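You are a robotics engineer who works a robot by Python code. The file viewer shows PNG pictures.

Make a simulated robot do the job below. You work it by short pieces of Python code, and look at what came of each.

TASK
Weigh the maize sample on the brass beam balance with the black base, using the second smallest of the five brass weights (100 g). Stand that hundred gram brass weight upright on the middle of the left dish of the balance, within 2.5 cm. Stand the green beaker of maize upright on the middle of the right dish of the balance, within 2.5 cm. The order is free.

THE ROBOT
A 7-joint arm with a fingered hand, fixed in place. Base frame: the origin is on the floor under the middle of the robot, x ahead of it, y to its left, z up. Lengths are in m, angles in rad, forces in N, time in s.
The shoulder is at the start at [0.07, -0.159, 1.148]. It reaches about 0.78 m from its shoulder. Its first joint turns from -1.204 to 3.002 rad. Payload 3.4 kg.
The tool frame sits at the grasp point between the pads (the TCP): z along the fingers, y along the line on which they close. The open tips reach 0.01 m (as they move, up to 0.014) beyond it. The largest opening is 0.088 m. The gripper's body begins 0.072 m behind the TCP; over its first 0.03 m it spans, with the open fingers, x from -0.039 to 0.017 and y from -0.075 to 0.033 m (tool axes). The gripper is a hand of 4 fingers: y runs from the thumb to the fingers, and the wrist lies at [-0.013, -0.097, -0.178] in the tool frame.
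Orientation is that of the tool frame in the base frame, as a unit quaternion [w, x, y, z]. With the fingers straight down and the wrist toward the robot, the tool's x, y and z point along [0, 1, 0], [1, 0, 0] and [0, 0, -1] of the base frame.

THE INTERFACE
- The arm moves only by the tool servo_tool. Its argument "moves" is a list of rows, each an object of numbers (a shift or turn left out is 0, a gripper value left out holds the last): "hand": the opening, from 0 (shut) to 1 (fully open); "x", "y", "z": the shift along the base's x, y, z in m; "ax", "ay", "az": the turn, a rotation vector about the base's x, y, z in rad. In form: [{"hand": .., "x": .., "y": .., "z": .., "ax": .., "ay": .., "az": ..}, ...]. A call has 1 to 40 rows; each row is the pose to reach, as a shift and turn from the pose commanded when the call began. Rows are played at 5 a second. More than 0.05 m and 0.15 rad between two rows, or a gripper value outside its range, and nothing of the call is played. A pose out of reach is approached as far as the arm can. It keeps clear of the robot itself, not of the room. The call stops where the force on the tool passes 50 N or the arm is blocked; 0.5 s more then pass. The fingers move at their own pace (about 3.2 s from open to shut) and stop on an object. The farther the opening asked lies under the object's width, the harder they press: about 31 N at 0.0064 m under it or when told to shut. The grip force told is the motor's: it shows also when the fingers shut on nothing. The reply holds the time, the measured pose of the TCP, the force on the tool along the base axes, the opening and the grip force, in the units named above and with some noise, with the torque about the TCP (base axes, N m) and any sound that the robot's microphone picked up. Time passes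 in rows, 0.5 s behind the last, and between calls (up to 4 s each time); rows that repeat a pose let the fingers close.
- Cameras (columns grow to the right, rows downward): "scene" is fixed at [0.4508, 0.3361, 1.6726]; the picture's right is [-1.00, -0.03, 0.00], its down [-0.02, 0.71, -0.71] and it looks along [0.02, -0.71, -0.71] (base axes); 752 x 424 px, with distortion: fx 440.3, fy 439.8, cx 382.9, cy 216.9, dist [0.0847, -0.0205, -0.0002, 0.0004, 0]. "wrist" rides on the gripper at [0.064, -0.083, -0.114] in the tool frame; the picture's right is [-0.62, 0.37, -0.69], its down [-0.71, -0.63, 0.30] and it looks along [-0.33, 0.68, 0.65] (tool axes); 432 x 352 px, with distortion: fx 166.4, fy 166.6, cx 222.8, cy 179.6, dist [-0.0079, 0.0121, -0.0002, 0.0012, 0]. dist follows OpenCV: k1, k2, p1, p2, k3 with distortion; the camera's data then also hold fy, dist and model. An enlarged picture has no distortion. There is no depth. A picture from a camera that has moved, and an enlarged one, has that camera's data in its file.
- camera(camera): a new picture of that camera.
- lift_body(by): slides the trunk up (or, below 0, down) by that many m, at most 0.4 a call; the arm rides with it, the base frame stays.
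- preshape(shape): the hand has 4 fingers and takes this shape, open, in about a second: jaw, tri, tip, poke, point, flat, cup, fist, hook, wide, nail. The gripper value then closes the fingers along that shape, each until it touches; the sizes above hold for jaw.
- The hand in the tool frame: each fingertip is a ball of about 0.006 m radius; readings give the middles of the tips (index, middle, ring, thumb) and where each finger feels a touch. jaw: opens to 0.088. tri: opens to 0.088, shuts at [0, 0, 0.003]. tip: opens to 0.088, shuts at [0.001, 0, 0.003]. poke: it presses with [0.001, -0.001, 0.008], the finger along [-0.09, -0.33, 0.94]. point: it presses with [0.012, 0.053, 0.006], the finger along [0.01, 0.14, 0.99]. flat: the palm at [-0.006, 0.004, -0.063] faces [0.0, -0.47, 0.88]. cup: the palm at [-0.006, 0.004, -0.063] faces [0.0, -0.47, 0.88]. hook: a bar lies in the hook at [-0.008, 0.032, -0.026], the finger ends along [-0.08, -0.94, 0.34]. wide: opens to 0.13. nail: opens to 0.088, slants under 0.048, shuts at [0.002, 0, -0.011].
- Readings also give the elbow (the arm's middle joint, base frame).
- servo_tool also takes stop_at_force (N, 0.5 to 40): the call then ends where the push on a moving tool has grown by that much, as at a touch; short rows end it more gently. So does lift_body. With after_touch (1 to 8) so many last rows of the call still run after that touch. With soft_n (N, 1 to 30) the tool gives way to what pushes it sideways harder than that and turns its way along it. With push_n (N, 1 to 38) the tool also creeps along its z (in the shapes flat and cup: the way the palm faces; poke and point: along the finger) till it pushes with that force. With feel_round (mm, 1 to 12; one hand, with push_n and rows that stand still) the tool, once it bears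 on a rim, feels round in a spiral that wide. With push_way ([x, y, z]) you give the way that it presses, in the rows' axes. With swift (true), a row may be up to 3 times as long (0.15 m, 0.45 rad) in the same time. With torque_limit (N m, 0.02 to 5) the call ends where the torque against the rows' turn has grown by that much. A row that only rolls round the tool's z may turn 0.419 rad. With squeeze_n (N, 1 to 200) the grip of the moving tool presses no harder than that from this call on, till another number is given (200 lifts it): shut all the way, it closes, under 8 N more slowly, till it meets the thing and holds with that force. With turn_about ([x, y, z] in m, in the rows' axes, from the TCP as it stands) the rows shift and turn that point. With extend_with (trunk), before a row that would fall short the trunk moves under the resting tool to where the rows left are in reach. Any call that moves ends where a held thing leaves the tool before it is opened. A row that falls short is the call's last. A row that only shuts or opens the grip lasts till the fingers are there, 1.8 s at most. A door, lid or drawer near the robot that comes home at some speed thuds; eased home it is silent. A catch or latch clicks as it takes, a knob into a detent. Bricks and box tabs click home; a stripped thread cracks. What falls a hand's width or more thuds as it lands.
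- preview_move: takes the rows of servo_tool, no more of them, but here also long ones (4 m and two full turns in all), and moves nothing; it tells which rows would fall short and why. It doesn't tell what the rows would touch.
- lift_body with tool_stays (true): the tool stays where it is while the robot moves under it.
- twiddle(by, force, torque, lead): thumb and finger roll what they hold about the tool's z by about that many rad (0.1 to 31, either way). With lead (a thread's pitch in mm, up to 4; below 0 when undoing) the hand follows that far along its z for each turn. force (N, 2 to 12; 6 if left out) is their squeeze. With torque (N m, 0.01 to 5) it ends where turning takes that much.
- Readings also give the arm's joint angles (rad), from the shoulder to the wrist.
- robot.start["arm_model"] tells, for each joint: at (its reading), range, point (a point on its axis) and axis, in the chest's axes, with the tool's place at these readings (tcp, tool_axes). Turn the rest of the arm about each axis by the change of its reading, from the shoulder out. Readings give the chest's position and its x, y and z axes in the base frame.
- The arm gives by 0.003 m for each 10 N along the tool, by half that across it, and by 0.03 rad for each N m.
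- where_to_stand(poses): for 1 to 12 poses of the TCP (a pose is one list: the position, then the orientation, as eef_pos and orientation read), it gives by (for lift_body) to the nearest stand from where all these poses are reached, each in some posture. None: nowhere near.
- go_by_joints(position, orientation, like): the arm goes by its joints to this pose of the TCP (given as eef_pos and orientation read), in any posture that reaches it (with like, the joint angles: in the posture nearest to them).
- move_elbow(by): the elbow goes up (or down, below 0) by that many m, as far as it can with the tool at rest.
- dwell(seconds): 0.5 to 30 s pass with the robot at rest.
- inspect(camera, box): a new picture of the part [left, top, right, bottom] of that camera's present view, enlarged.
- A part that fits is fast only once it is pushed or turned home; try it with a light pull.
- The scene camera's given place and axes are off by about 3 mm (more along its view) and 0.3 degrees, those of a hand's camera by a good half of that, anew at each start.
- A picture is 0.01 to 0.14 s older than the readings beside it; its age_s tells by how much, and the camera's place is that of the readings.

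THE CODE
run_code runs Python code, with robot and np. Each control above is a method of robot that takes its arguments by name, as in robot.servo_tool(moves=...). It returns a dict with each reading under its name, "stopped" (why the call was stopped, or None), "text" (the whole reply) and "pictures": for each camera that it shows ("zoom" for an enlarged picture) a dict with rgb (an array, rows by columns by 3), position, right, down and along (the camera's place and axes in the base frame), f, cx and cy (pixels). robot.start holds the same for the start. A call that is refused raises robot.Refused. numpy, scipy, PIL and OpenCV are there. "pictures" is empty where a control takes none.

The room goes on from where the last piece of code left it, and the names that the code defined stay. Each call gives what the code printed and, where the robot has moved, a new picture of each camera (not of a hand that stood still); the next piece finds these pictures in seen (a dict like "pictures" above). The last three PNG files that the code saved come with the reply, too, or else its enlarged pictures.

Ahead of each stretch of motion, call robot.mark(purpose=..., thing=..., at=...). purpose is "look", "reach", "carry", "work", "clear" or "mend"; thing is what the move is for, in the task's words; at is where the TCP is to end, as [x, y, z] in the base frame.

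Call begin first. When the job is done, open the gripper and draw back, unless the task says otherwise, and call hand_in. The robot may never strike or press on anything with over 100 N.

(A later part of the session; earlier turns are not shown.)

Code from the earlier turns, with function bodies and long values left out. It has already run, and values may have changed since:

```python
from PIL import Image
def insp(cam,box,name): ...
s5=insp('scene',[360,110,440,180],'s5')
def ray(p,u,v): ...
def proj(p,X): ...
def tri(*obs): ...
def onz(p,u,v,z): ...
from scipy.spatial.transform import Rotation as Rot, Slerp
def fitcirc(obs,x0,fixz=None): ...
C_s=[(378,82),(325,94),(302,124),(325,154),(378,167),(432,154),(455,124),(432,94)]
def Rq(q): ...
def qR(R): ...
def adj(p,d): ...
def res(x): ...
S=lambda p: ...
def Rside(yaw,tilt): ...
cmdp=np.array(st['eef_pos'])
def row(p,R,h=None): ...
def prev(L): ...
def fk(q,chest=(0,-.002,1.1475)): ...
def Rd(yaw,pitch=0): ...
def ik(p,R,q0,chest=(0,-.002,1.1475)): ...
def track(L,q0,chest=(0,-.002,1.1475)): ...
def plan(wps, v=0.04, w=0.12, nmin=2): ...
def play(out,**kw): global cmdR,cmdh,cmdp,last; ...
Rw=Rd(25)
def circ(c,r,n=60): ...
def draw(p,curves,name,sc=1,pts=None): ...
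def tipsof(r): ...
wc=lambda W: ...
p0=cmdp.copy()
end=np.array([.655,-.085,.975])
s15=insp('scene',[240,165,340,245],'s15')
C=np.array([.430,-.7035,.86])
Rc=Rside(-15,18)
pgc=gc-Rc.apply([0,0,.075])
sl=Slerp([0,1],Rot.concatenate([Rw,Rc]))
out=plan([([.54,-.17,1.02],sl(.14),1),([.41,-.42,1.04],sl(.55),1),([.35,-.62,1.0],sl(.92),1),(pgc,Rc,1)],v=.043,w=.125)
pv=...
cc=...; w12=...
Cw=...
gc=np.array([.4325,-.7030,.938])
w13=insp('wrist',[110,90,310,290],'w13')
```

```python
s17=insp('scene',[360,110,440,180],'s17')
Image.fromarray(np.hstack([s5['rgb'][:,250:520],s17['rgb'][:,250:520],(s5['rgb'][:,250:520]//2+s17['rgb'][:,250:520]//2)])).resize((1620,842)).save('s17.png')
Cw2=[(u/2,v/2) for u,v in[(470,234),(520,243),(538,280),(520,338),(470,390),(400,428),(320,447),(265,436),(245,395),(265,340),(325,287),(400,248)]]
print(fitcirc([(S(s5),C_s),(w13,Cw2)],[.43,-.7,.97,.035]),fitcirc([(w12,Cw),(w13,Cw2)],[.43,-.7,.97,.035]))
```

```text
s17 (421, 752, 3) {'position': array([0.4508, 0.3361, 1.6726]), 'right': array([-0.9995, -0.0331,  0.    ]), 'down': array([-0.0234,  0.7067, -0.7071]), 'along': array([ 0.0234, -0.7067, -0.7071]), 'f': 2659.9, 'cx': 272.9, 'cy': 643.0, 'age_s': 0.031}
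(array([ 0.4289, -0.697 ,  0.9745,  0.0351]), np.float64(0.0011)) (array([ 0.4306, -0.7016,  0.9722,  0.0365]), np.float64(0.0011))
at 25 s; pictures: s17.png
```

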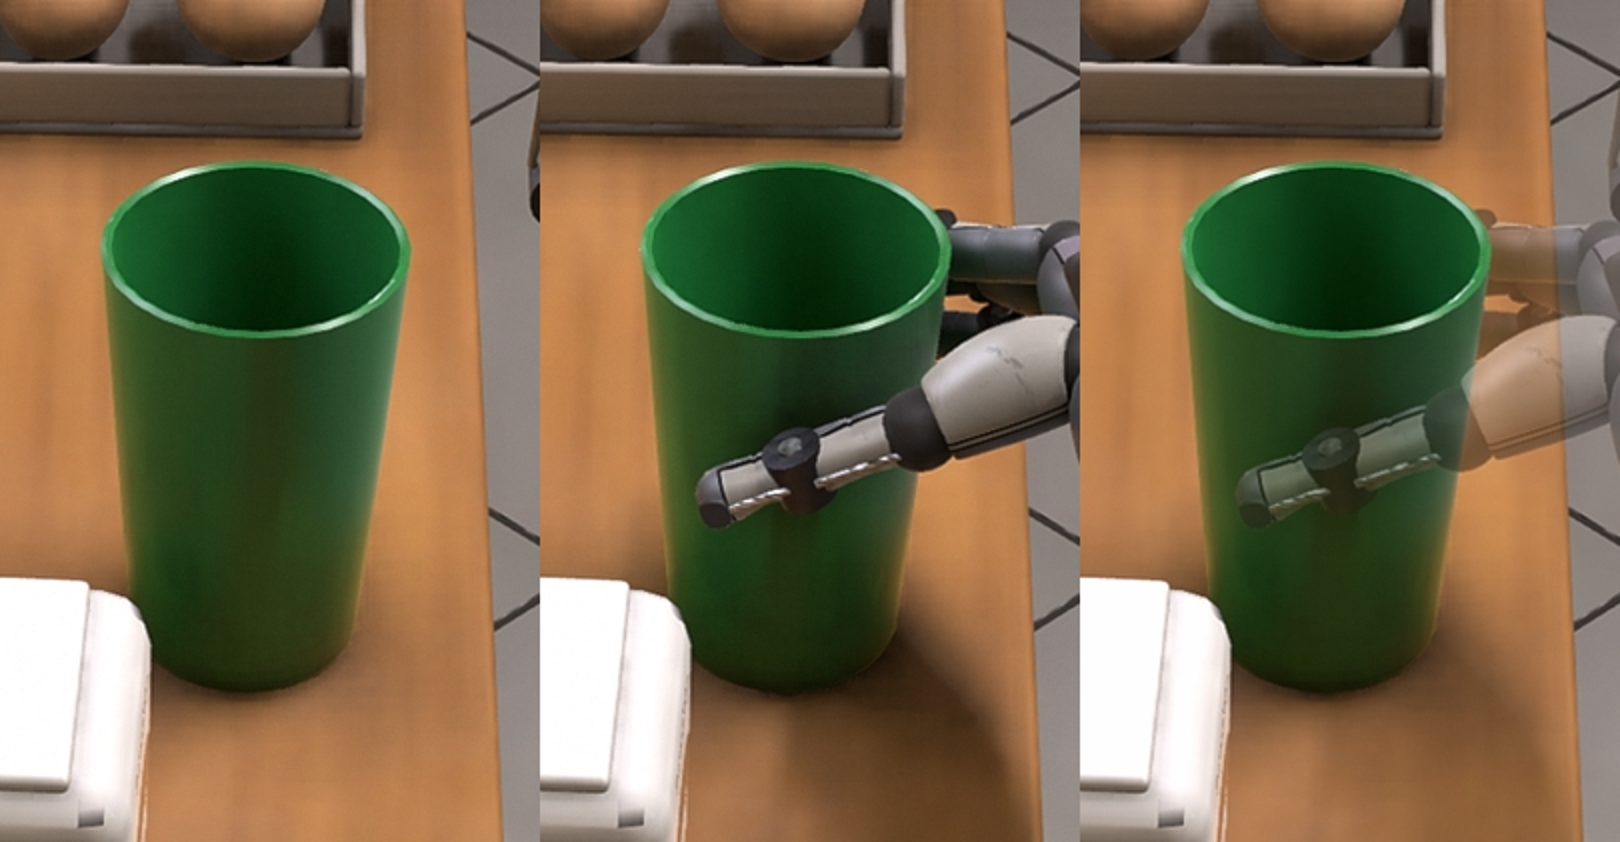

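```python
g3=cmdp+[.0003,.002,0]
r=play([(g3,Rc,.9),(g3,Rc,0.)],squeeze_n=10)
w13=insp('wrist',[110,90,310,290],'w13');draw(w13,cc(C+[0,.002,.002]),'w13',2,tipsof(last))
s18=insp('scene',[360,110,440,180],'s18')
Image.fromarray(np.hstack([s18['rgb'][:,250:520],(s5['rgb'][:,250:520]//2+s18['rgb'][:,250:520]//2)])).resize((1080,842)).save('s18.png')
```

```text
time: 27.2
eef_pos: [0.433, -0.7026, 0.9371]
orientation: [0.079, 0.803, -0.107, 0.581]
ft_force: [-0.3, 0.8, 0.8]
ft_torque: [-0.03, 0.01, 0.0]
gripper_width: 0.0594
finger_force: 9.7
shape: jaw
fingertips: [[0.0049, 0.0344, 0.0026], [-0.009, 0.0329, 0.0031], [-0.0227, 0.0319, 0.0001], [0.0001, -0.036, 0.0032]]
touch: [[0.0058, 0.0315, 0.0047], [-0.0092, 0.03, 0.0045], [-0.0237, 0.0275, 0.0003], [0.0003, -0.0327, -0.0039]]
joint angles: [2.246, 1.044, -0.49, 1.311, -0.208, 0.731, 1.377]
elbow: [0.1867, -0.4085, 1.2067]
joints allow a turn about the tool's z of: [1.745, -1.396]
trunk travel left (down, up): [-0.771, 0.069]
chest position: [0.0002, -0.0025, 1.1473]
chest axes: [[1.0, 0.0, -0.0002], [0.0, 1.0, 0.0022], [0.0002, -0.0022, 1.0]]
cmd [ 0.4328 -0.701   0.938 ] err [ 0.0002 -0.0016 -0.0009] [-0.002  0.004 -0.005]
w13 (349, 432, 3) {'position': array([ 0.3695, -0.5981,  1.0323]), 'right': array([-0.9194, -0.1339, -0.3698]), 'down': array([ 0.2269,  0.5876, -0.7767]), 'along': array([ 0.3213, -0.798 , -0.5099]), 'f': 290.7, 'cx': 238.6, 'cy': 156.4, 'age_s': 0.029}
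s18 (421, 752, 3) {'position': array([0.4508, 0.3361, 1.6726]), 'right': array([-0.9995, -0.0331,  0.    ]), 'down': array([-0.0234,  0.7067, -0.7071]), 'along': array([ 0.0234, -0.7067, -0.7071]), 'f': 2659.9, 'cx': 272.9, 'cy': 643.0, 'age_s': 0.029}
at 27 s; pictures: scene, wrist, w13.png, s18.png
```

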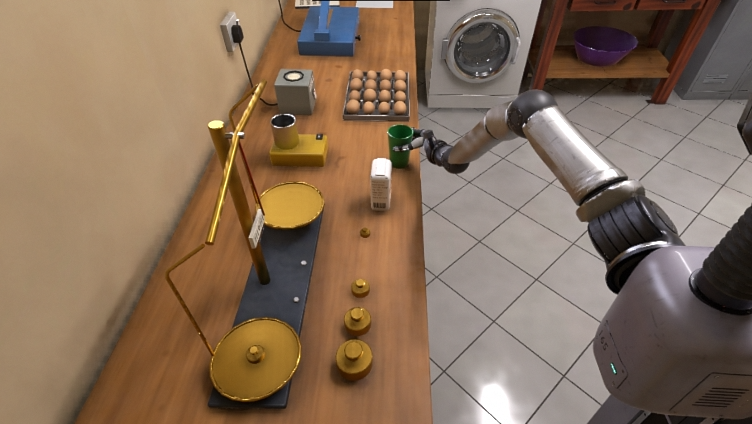

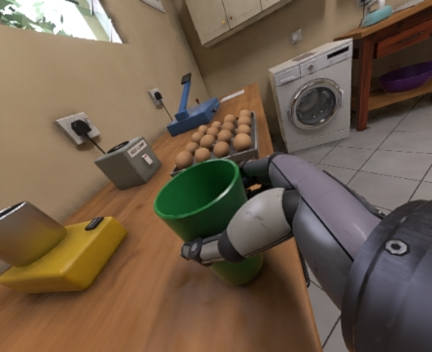

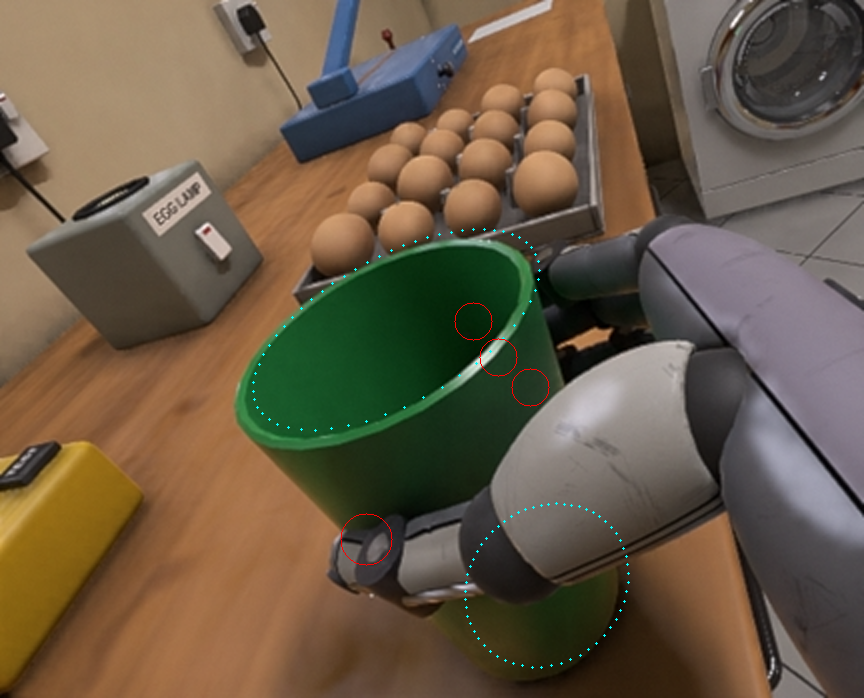

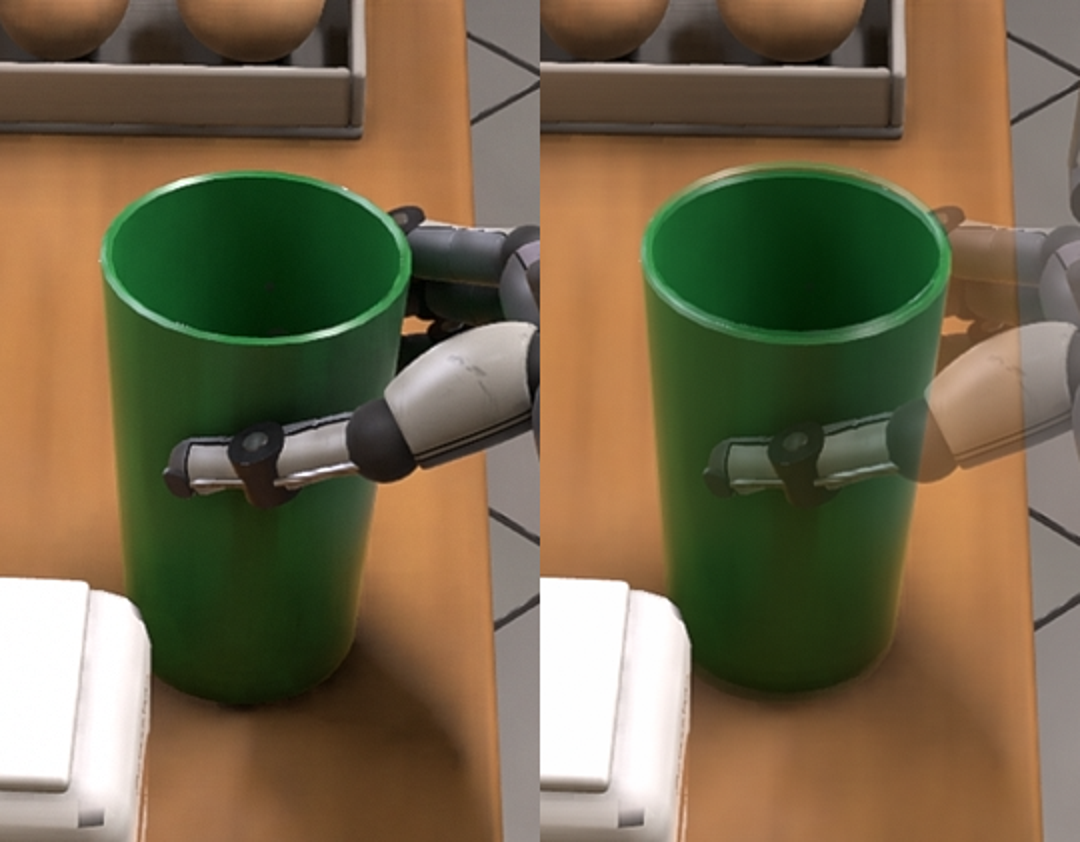

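```python
R2=[(400,92),(325,100),(258,137),(218,178),(250,308),(300,327),(360,331),(532,252),(549,205),(535,155),(490,113)]
for z in(.92,.925,.93):print(z,fitcirc([(S(s15),R2)],[.7,-.44,z,.07],z)[0][[0,1,3]])
Rp=Rside(0,18)
tp=np.array([.7015,-.441,1.02])
out=plan([(cmdp+[.002,0,.05],Rc,0),([.475,-.675,1.068],Rside(-13,18),0),([.58,-.575,1.075],Rside(-7,18),0),([.685,-.46,1.05],Rp,0),(tp,Rp,0)],v=.028)
pv=robot.preview_move(moves=[row(*a) for a in out]+[row([.7,-.44,.955],Rp)]);print(len(out),pv['text'])
if pv['text'].startswith('every'):
    robot.mark(purpose='carry',thing='green beaker of maize',at=[.7015,-.441,.97])
    r=play(out)
    w14=insp('wrist',[90,120,330,350],'w14');draw(w14,[circ([.7,-.44,.925],.081)],'w14',2)
    s19=insp('scene',[230,130,380,250],'s19')
```

```text
0.92 [ 0.7002 -0.4497  0.0817]
0.925 [ 0.6985 -0.4445  0.0812]
0.93 [ 0.6968 -0.4392  0.0806]
22 every row is in reach
fingertips at the last pose, as now bent (base frame): [[0.704, -0.476, 0.958], [0.7, -0.474, 0.945], [0.693, -0.473, 0.932], [0.703, -0.404, 0.953]]
time: 33.1
eef_pos: [0.7017, -0.4416, 1.0194]
orientation: [-0.001, 0.811, 0.0, 0.586]
ft_force: [0.1, 0.3, -1.0]
ft_torque: [0.0, 0.04, 0.0]
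gripper_width: 0.0562
finger_force: 10.1
shape: jaw
fingertips: [[0.0049, 0.0344, 0.0026], [-0.009, 0.0329, 0.0031], [-0.0228, 0.0308, 0.0003], [-0.0007, -0.0361, 0.0018]]
touch: [[0.0059, 0.0306, 0.0042], [-0.0074, 0.0286, 0.0046], [-0.0217, 0.0269, 0.001], [0.0007, -0.0335, -0.0033]]
joint angles: [2.014, 0.18, -0.4, 1.232, 0.525, 0.487, 1.271]
elbow: [0.328, -0.2183, 1.2406]
joints allow a turn about the tool's z of: [1.745, -2.094]
trunk travel left (down, up): [-0.771, 0.069]
chest position: [0.0019, -0.0008, 1.1468]
chest axes: [[1.0, 0.0, -0.0012], [0.0, 1.0, 0.0014], [0.0012, -0.0014, 1.0]]
cmd [ 0.7015 -0.441   1.02  ] err [ 0.0002 -0.0006 -0.0006] [0.002 0.005 0.001]
w14 (349, 432, 3) {'position': array([ 0.6136, -0.3578,  1.1167]), 'right': array([-0.8526, -0.3694, -0.3696]), 'down': array([ 0.0619,  0.631 , -0.7733]), 'along': array([ 0.5189, -0.6822, -0.5152]), 'f': 253.9, 'cx': 235.8, 'cy': 90.7, 'age_s': 0.041}
s19 (421, 752, 3) {'position': array([0.4508, 0.3361, 1.6726]), 'right': array([-0.9995, -0.0331,  0.    ]), 'down': array([-0.0234,  0.7067, -0.7071]), 'along': array([ 0.0234, -0.7067, -0.7071]), 'f': 1545.5, 'cx': 646.7, 'cy': 304.3, 'age_s': 0.04}
at 33 s; pictures: scene, wrist, w14.png, s19.png
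```

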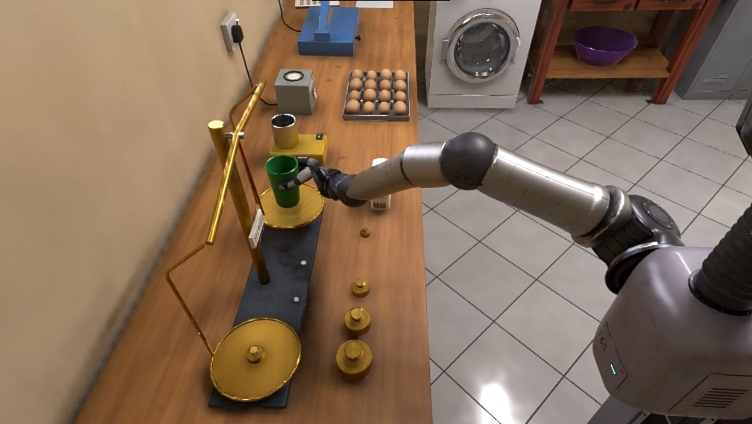

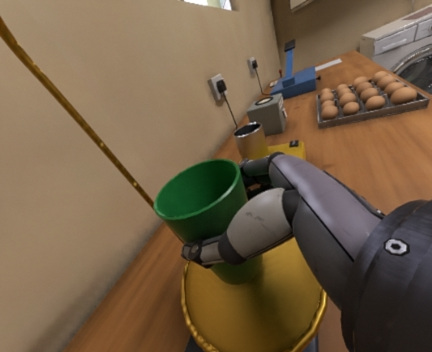

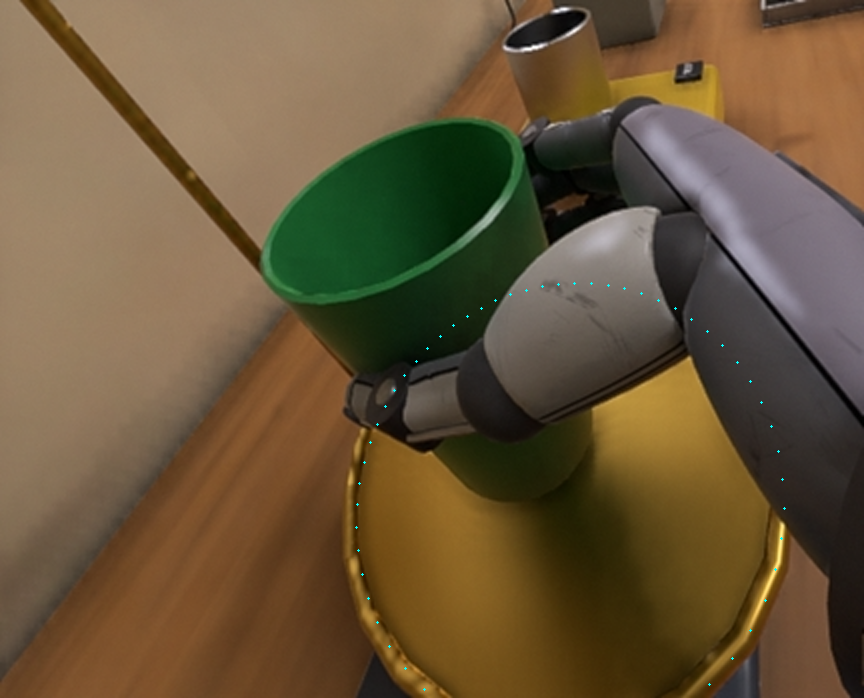

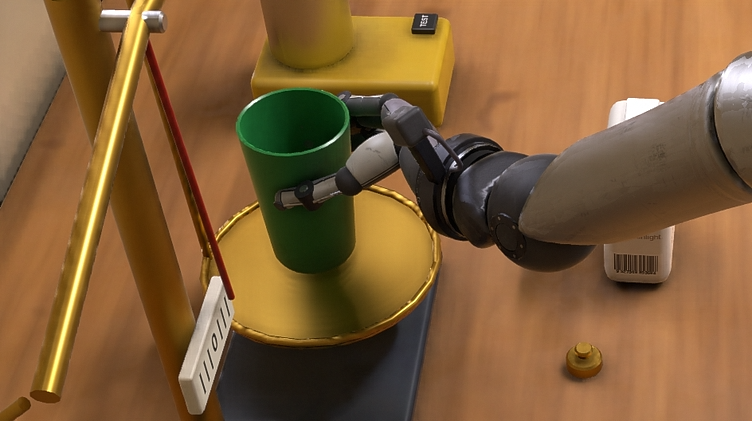

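```python
r=robot.dwell(seconds=1.5);print(r['text'])
draw(S(s19),cc(np.array([.699,-.439,.943]))+[circ([.699,-.44,.928],.081)],'s19')
```

```text
time: 34.6
eef_pos: [0.7014, -0.4417, 1.0195]
orientation: [-0.001, 0.811, 0.0, 0.586]
ft_force: [-0.1, 0.4, -1.4]
mean force: [-0.05, 0.0, -0.87]
ft_torque: [0.01, -0.04, -0.01]
gripper_width: 0.0565
finger_force: 9.9
shape: jaw
fingertips: [[0.0037, 0.0346, 0.0017], [-0.009, 0.0329, 0.0031], [-0.0228, 0.0308, 0.0003], [0.0004, -0.037, 0.0023]]
touch: [[0.0054, 0.0306, 0.0037], [-0.0089, 0.0292, 0.005], [-0.0216, 0.0273, 0.0002], [-0.0002, -0.0331, -0.0038]]
joint angles: [2.016, 0.18, -0.4, 1.234, 0.524, 0.487, 1.271]
elbow: [0.3261, -0.2208, 1.2429]
trunk travel left (down, up): [-0.771, 0.069]
chest position: [0.0019, -0.0008, 1.1468]
chest axes: [[1.0, 0.0, -0.0011], [0.0, 1.0, 0.0014], [0.0011, -0.0014, 1.0]]
at 35 s; pictures: scene, wrist, s19.png
```

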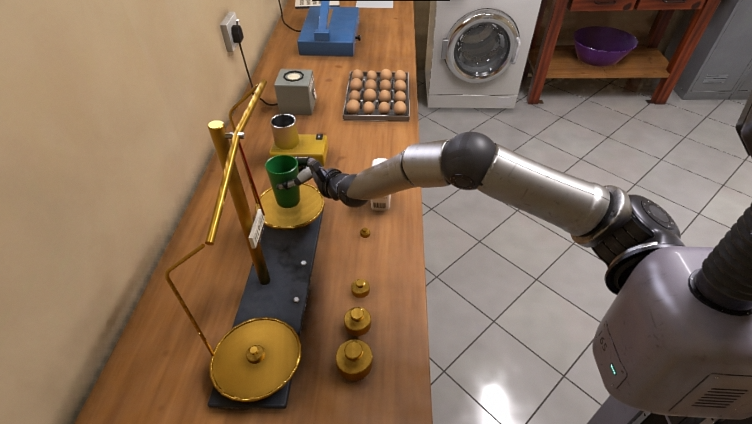

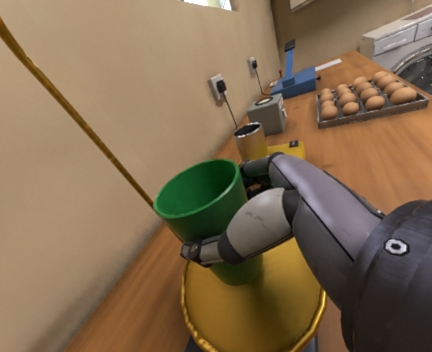

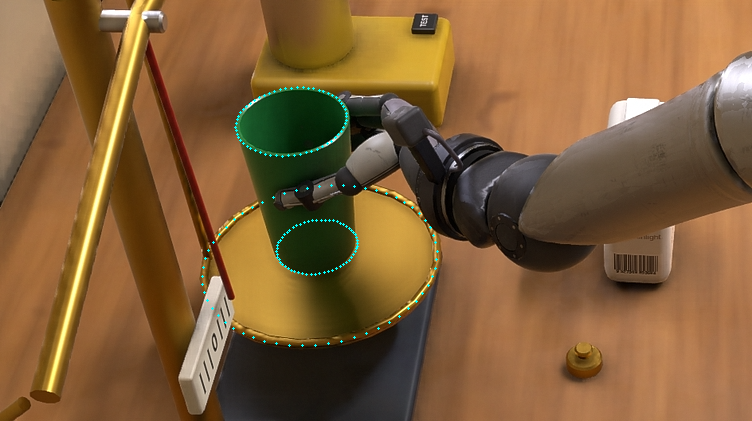

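```python
zs=[1.016,1.011,1.007,1.003,.999,.995,.991,.988,.986,.985]
r=play([(np.array([.7010,-.4415,z]),Rp,0) for z in zs],stop_at_force=4)
s20=insp('scene',[230,130,380,250],'s20')
draw(S(s20),cc(np.array([.699,-.44,.908]))+[circ([.699,-.44,.908],.081)],'s20')
w14=insp('wrist',[90,120,330,350],'w14');draw(w14,[circ([.7,-.44,.908],.081)],'w14',2)
```

```text
time: 37.0
eef_pos: [0.7002, -0.4419, 0.9853]
orientation: [-0.001, 0.811, 0.0, 0.586]
ft_force: [-0.2, 0.3, -0.1]
ft_torque: [-0.03, -0.06, 0.01]
gripper_width: 0.0572
finger_force: 10.1
shape: jaw
fingertips: [[0.0047, 0.0358, 0.0028], [-0.01, 0.0334, 0.0028], [-0.0228, 0.0308, 0.0003], [0.0005, -0.0366, 0.0017]]
touch: [[0.0057, 0.0317, 0.0039], [-0.0099, 0.0292, 0.0043], [-0.0218, 0.027, 0.0009], [0.0009, -0.0341, -0.0028]]
joint angles: [1.915, 0.185, -0.394, 1.182, 0.522, 0.522, 1.314]
elbow: [0.3381, -0.2244, 1.2166]
joints allow a turn about the tool's z of: [1.745, -1.92]
trunk travel left (down, up): [-0.771, 0.069]
chest position: [0.0009, -0.0015, 1.1478]
chest axes: [[1.0, 0.0, -0.001], [0.0, 1.0, 0.0013], [0.001, -0.0013, 1.0]]
cmd [ 0.701  -0.4415  0.985 ] err [-0.0008 -0.0004  0.0003] [0.002 0.005 0.001]
s20 (421, 752, 3) {'position': array([0.4508, 0.3361, 1.6726]), 'right': array([-0.9995, -0.0331,  0.    ]), 'down': array([-0.0234,  0.7067, -0.7071]), 'along': array([ 0.0234, -0.7067, -0.7071]), 'f': 1545.5, 'cx': 646.7, 'cy': 304.3, 'age_s': 0.053}
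w14 (349, 432, 3) {'position': array([ 0.612 , -0.3595,  1.0811]), 'right': array([-0.8529, -0.3683, -0.3699]), 'down': array([ 0.0627,  0.631 , -0.7732]), 'along': array([ 0.5183, -0.6827, -0.5151]), 'f': 253.9, 'cx': 235.8, 'cy': 90.7, 'age_s': 0.053}
at 37 s; pictures: scene, wrist, s20.png, w14.png
```

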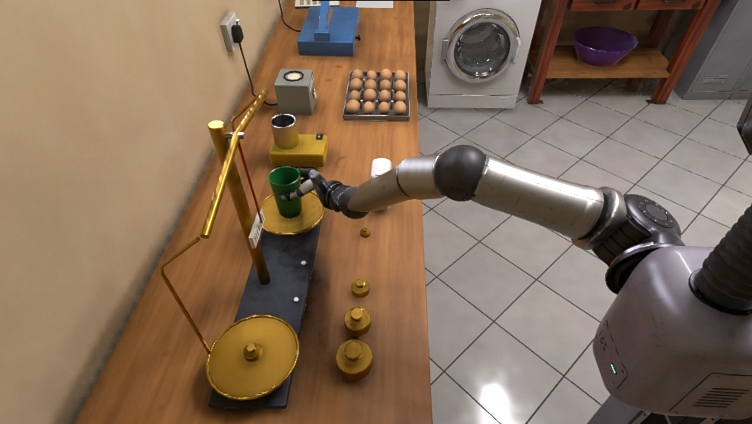

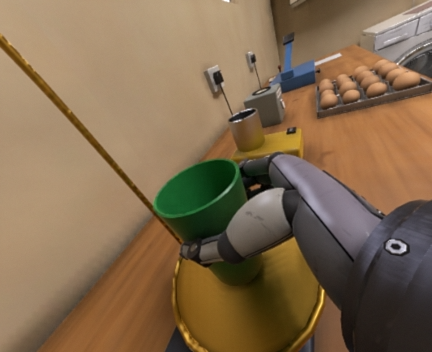

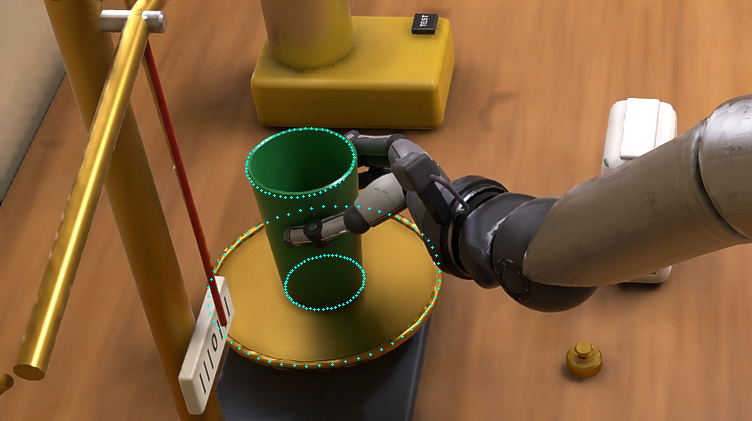

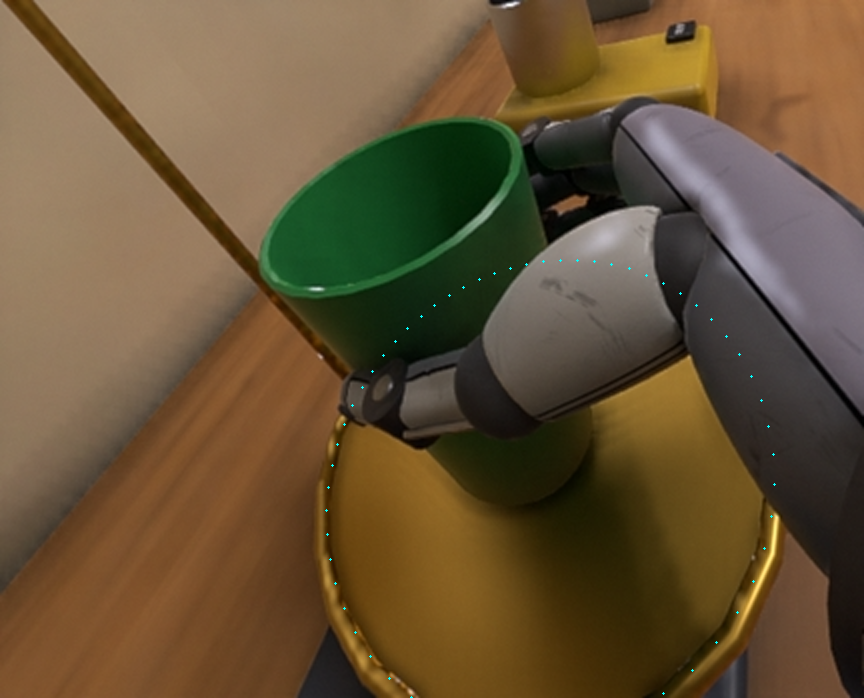

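```python
end=np.array([.55,-.44,1.065])
robot.mark(purpose='clear',thing='green beaker of maize',at=end.tolist())
r=play([(cmdp.copy(),Rp,1.)])
s21=insp('scene',[230,130,380,250],'s21')
w15=insp('wrist',[90,120,330,350],'w15');draw(w15,[],'w15',2)
```

```text
time: 38.6
eef_pos: [0.7002, -0.4419, 0.9854]
orientation: [-0.001, 0.811, 0.0, 0.586]
ft_force: [-0.5, 0.6, 0.2]
mean force: [0.1, -0.13, 0.15]
ft_torque: [-0.02, 0.0, -0.04]
gripper_width: 0.0879
finger_force: 0.1
shape: jaw
fingertips: [[0.0063, 0.049, 0.0017], [-0.0097, 0.0497, 0.0036], [-0.023, 0.0494, -0.0003], [-0.0006, -0.05, 0.0014]]
joint angles: [1.916, 0.185, -0.394, 1.182, 0.522, 0.522, 1.314]
elbow: [0.3381, -0.2244, 1.2166]
joints allow a turn about the tool's z of: [1.745, -1.92]
trunk travel left (down, up): [-0.771, 0.069]
chest position: [0.0009, -0.0015, 1.1478]
chest axes: [[1.0, 0.0, -0.001], [0.0, 1.0, 0.0013], [0.001, -0.0013, 1.0]]
cmd [ 0.701  -0.4415  0.985 ] err [-0.0008 -0.0004  0.0004] [0.002 0.005 0.001]
s21 (421, 752, 3) {'position': array([0.4508, 0.3361, 1.6726]), 'right': array([-0.9995, -0.0331,  0.    ]), 'down': array([-0.0234,  0.7067, -0.7071]), 'along': array([ 0.0234, -0.7067, -0.7071]), 'f': 1545.5, 'cx': 646.7, 'cy': 304.3, 'age_s': 0.052}
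w15 (349, 432, 3) {'position': array([ 0.612 , -0.3595,  1.0812]), 'right': array([-0.8529, -0.3682, -0.3701]), 'down': array([ 0.0627,  0.6314, -0.7729]), 'along': array([ 0.5183, -0.6825, -0.5154]), 'f': 253.9, 'cx': 235.8, 'cy': 90.7, 'age_s': 0.052}
at 39 s; pictures: scene, wrist, s21.png, w15.png
```

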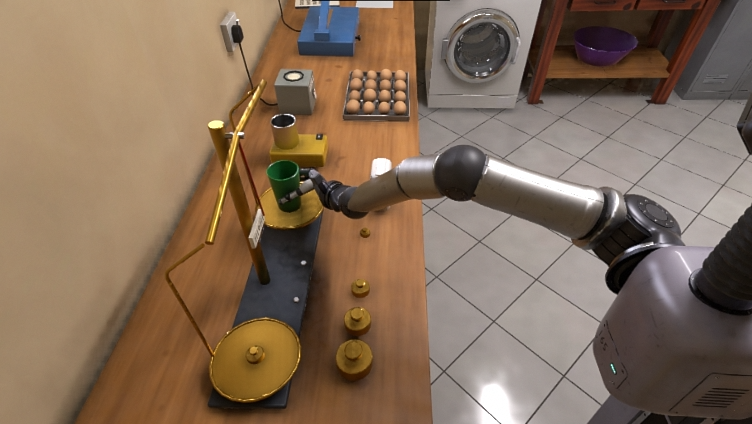

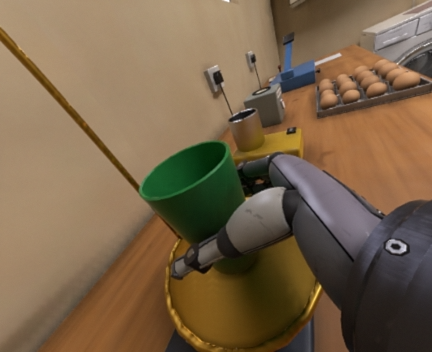

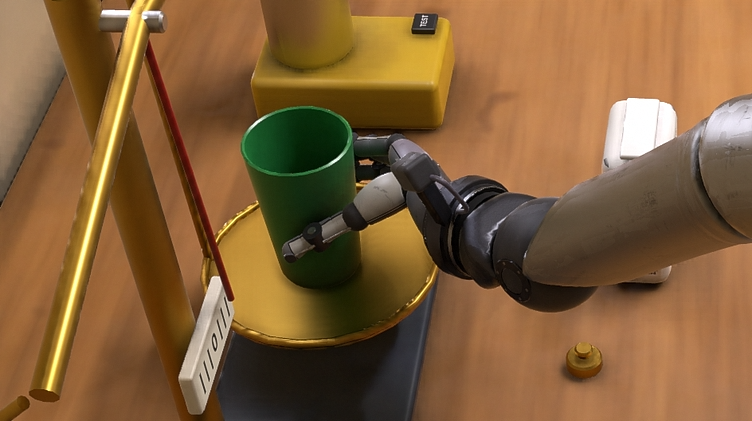

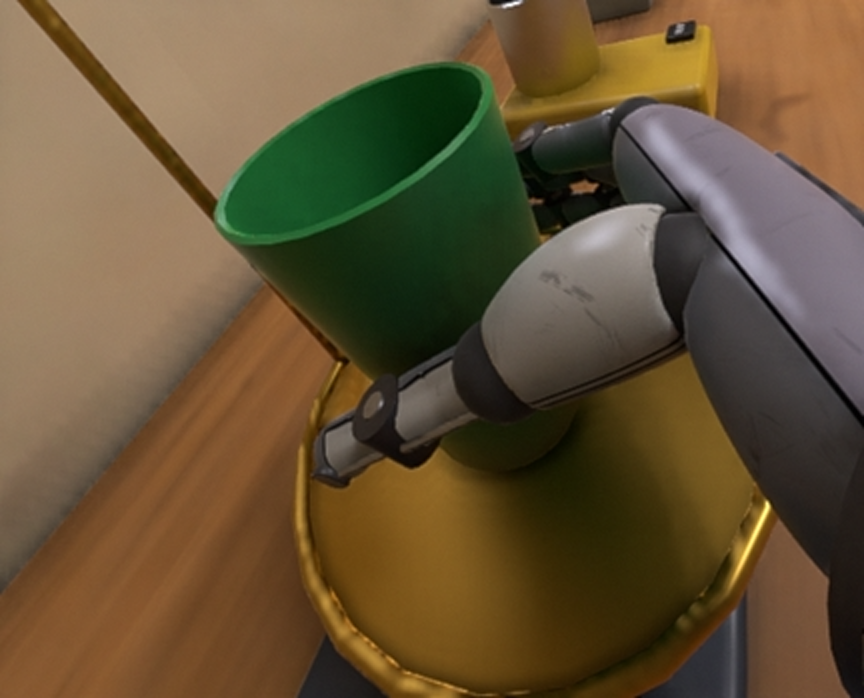

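```python
out=plan([(cmdp-Rp.apply([0,0,.075]),Rp,1),(end,Rp,1)],v=.028)
pv=robot.preview_move(moves=[row(*a) for a in out]);print(len(out),pv['text'])
if pv['text'].startswith('every'):
    r=play(out)
    s22=insp('scene',[240,150,340,240],'s22')
    s23=insp('scene',[195,300,315,410],'s23')
    w16=insp('wrist',[40,130,260,350],'w16');draw(w16,[],'w16',2)
```

```text
9 every row is in reach
fingertips at the last pose, as now bent (base frame): [[0.554, -0.49, 1.069], [0.55, -0.491, 1.054], [0.543, -0.491, 1.042], [0.551, -0.391, 1.064]]
time: 41.9
eef_pos: [0.5499, -0.4412, 1.0653]
orientation: [-0.001, 0.811, 0.0, 0.586]
ft_force: [-0.2, 0.0, -1.2]
ft_torque: [0.0, 0.01, 0.02]
gripper_width: 0.0878
finger_force: 0.1
shape: jaw
fingertips: [[0.0053, 0.0488, 0.0013], [-0.0097, 0.0497, 0.0036], [-0.023, 0.0494, -0.0003], [-0.0006, -0.05, 0.0014]]
joint angles: [2.498, 0.199, -0.51, 1.99, 0.14, 0.805, 1.466]
elbow: [0.2535, -0.2307, 1.3468]
joints allow a turn about the tool's z of: [3.84, -6.283]
trunk travel left (down, up): [-0.771, 0.069]
chest position: [-0.0001, -0.0026, 1.1475]
chest axes: [[1.0, 0.0, -0.0006], [0.0, 1.0, 0.0014], [0.0006, -0.0014, 1.0]]
cmd [ 0.55  -0.44   1.065] err [-0.0001 -0.0012  0.0003] [0.002 0.005 0.001]
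s22 (421, 752, 3) {'position': array([0.4508, 0.3361, 1.6726]), 'right': array([-0.9995, -0.0331,  0.    ]), 'down': array([-0.0234,  0.7067, -0.7071]), 'along': array([ 0.0234, -0.7067, -0.7071]), 'f': 2059.2, 'cx': 807.4, 'cy': 312.3, 'age_s': 0.032}
s23 (421, 752, 3) {'position': array([0.4508, 0.3361, 1.6726]), 'right': array([-0.9995, -0.0331,  0.    ]), 'down': array([-0.0234,  0.7067, -0.7071]), 'along': array([ 0.0234, -0.7067, -0.7071]), 'f': 1709.9, 'cx': 864.5, 'cy': -318.0, 'age_s': 0.032}
w16 (349, 432, 3) {'position': array([ 0.4612, -0.3572,  1.1609]), 'right': array([-0.8518, -0.3703, -0.3705]), 'down': array([ 0.0622,  0.6307, -0.7735]), 'along': array([ 0.5201, -0.6819, -0.5142]), 'f': 265.6, 'cx': 331.3, 'cy': 79.1, 'age_s': 0.032}
at 42 s; pictures: scene, wrist, s22.png, s23.png, w16.png
```

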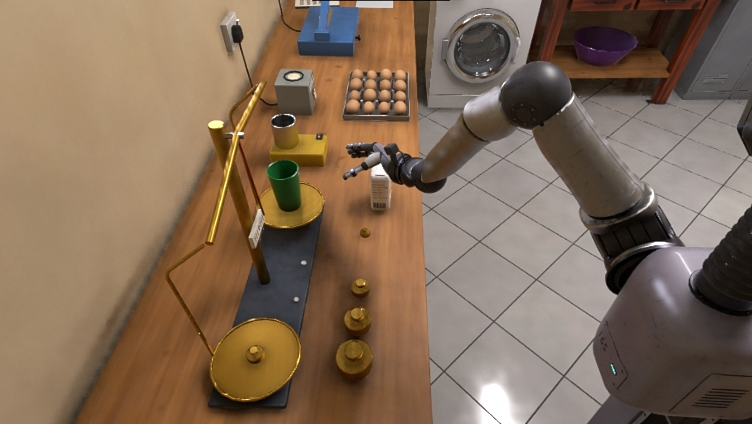

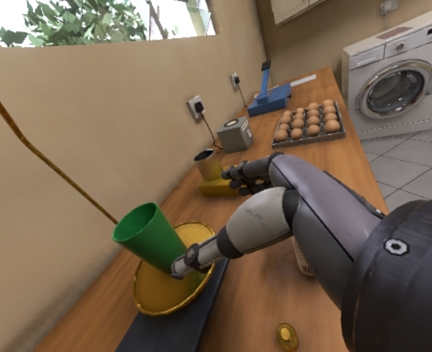

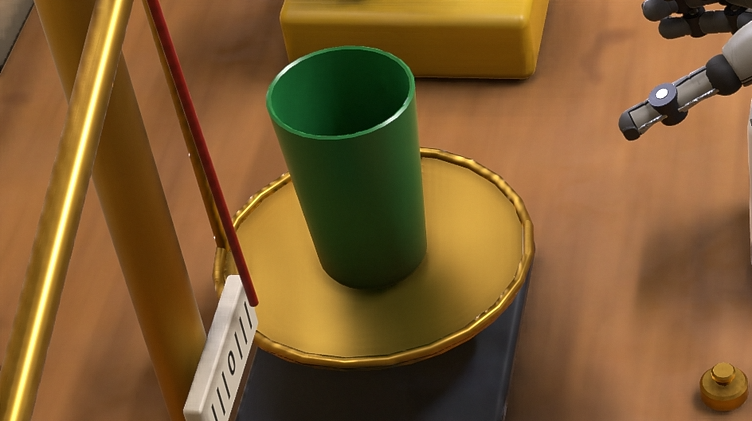

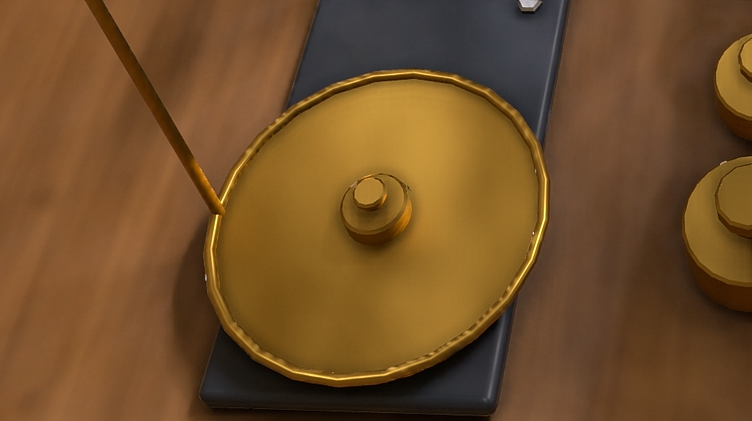

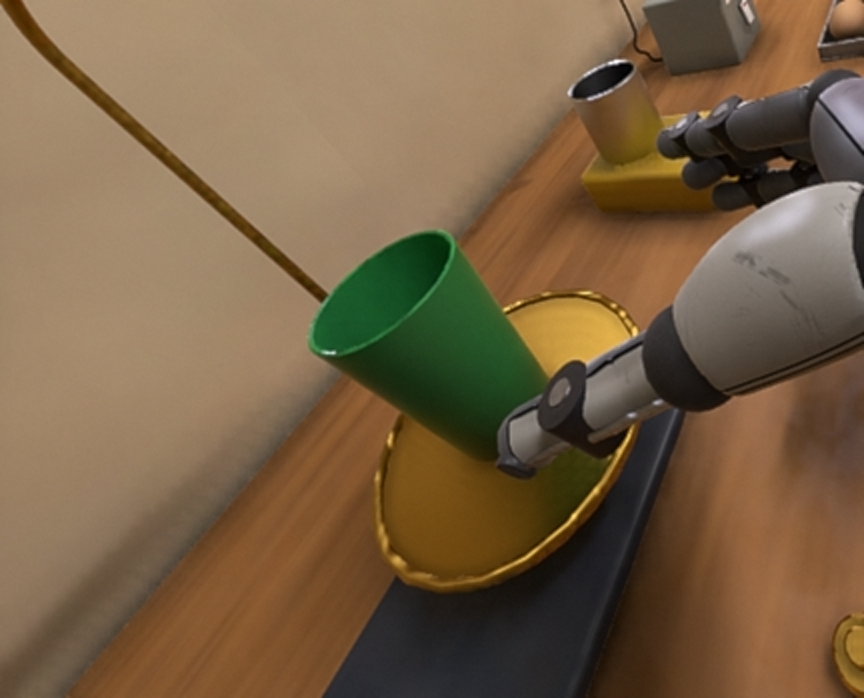

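```python
Rf=[(425,152),(480,170),(520,210),(528,260),(500,310),(440,348),(360,362),(290,353),(220,270),(240,215),(280,181)]
dR=fitcirc([(S(s22),Rf)],[.7,-.44,.928,.08],.928)[0]
rim=fitcirc([(S(s22),[(345,46),(290,62),(267,100),(290,131),(335,140),(390,122),(415,85),(395,56)]),(w16,[(u/2,v/2) for u,v in[(435,230),(456,250),(432,295),(380,338),(328,358),(308,340),(330,294),(380,252)]])],[.7,-.44,1.04,.035])[0]
bot=fitcirc([(S(s22),[(322,265),(340,283),(368,289),(400,281),(420,264),(427,245)])],[.7,-.44,.927,.027],.927)[0]
print('right dish',dR[:2],'beaker rim',rim,'foot',bot[:2])
Lf=[(405,74),(330,90),(268,132),(222,205),(210,265),(230,327),(280,370),(340,381),(420,365),(490,315),(535,245),(543,185),(520,122),(470,87)]
dL=fitcirc([(S(s23),Lf)],[.7,-.06,.887,.08],.887)[0]
print('left dish',dL[:2],'knob',onz(S(s23),369,190,.911))
a=robot.start['pictures']['scene']['rgb'];b=robot.camera(camera='scene')['pictures']['scene']['rgb']
Image.fromarray((a//2+b//2)[:,140:480]).resize((850,1060)).save('cmp.png')
```

```text
right dish [ 0.6978 -0.4424] beaker rim [ 0.6976 -0.4381  1.0388  0.0358] foot [ 0.6989 -0.4429]
left dish [ 0.6999 -0.0649] knob [ 0.7002136  -0.06651022  0.911     ]
at 42 s; pictures: cmp.png
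```

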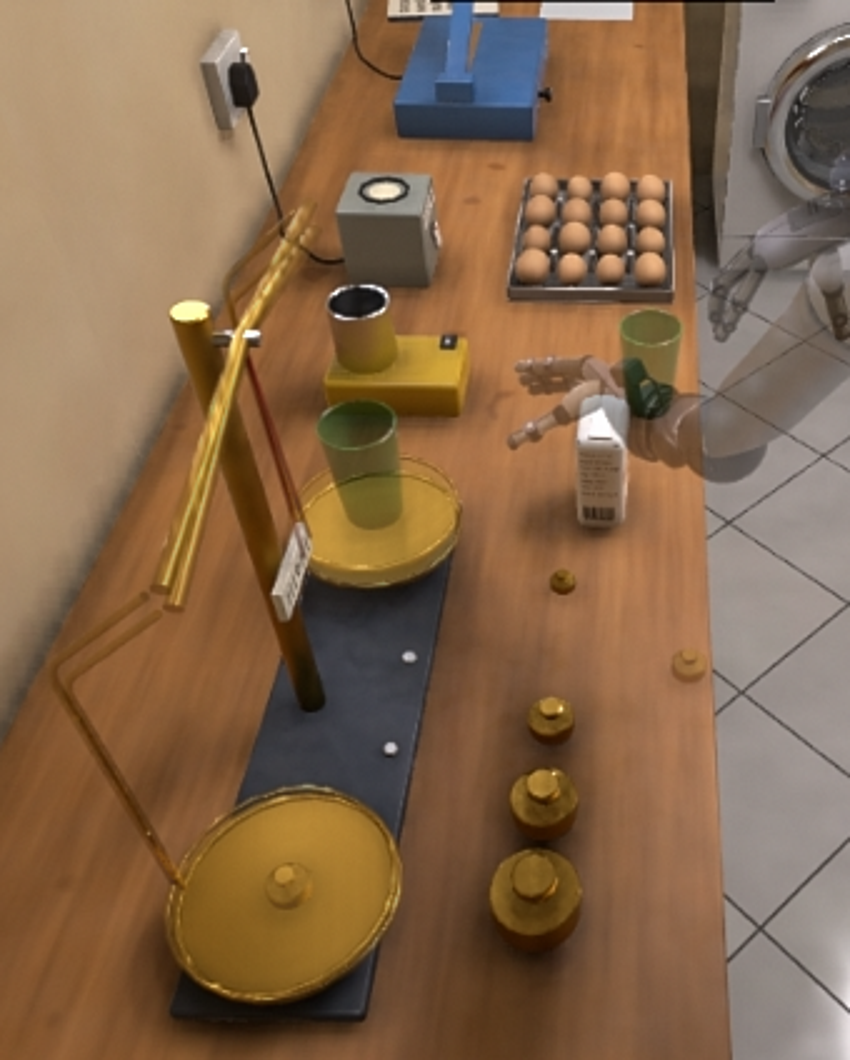

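Request:
hand_in()

```text
Handed in.
```

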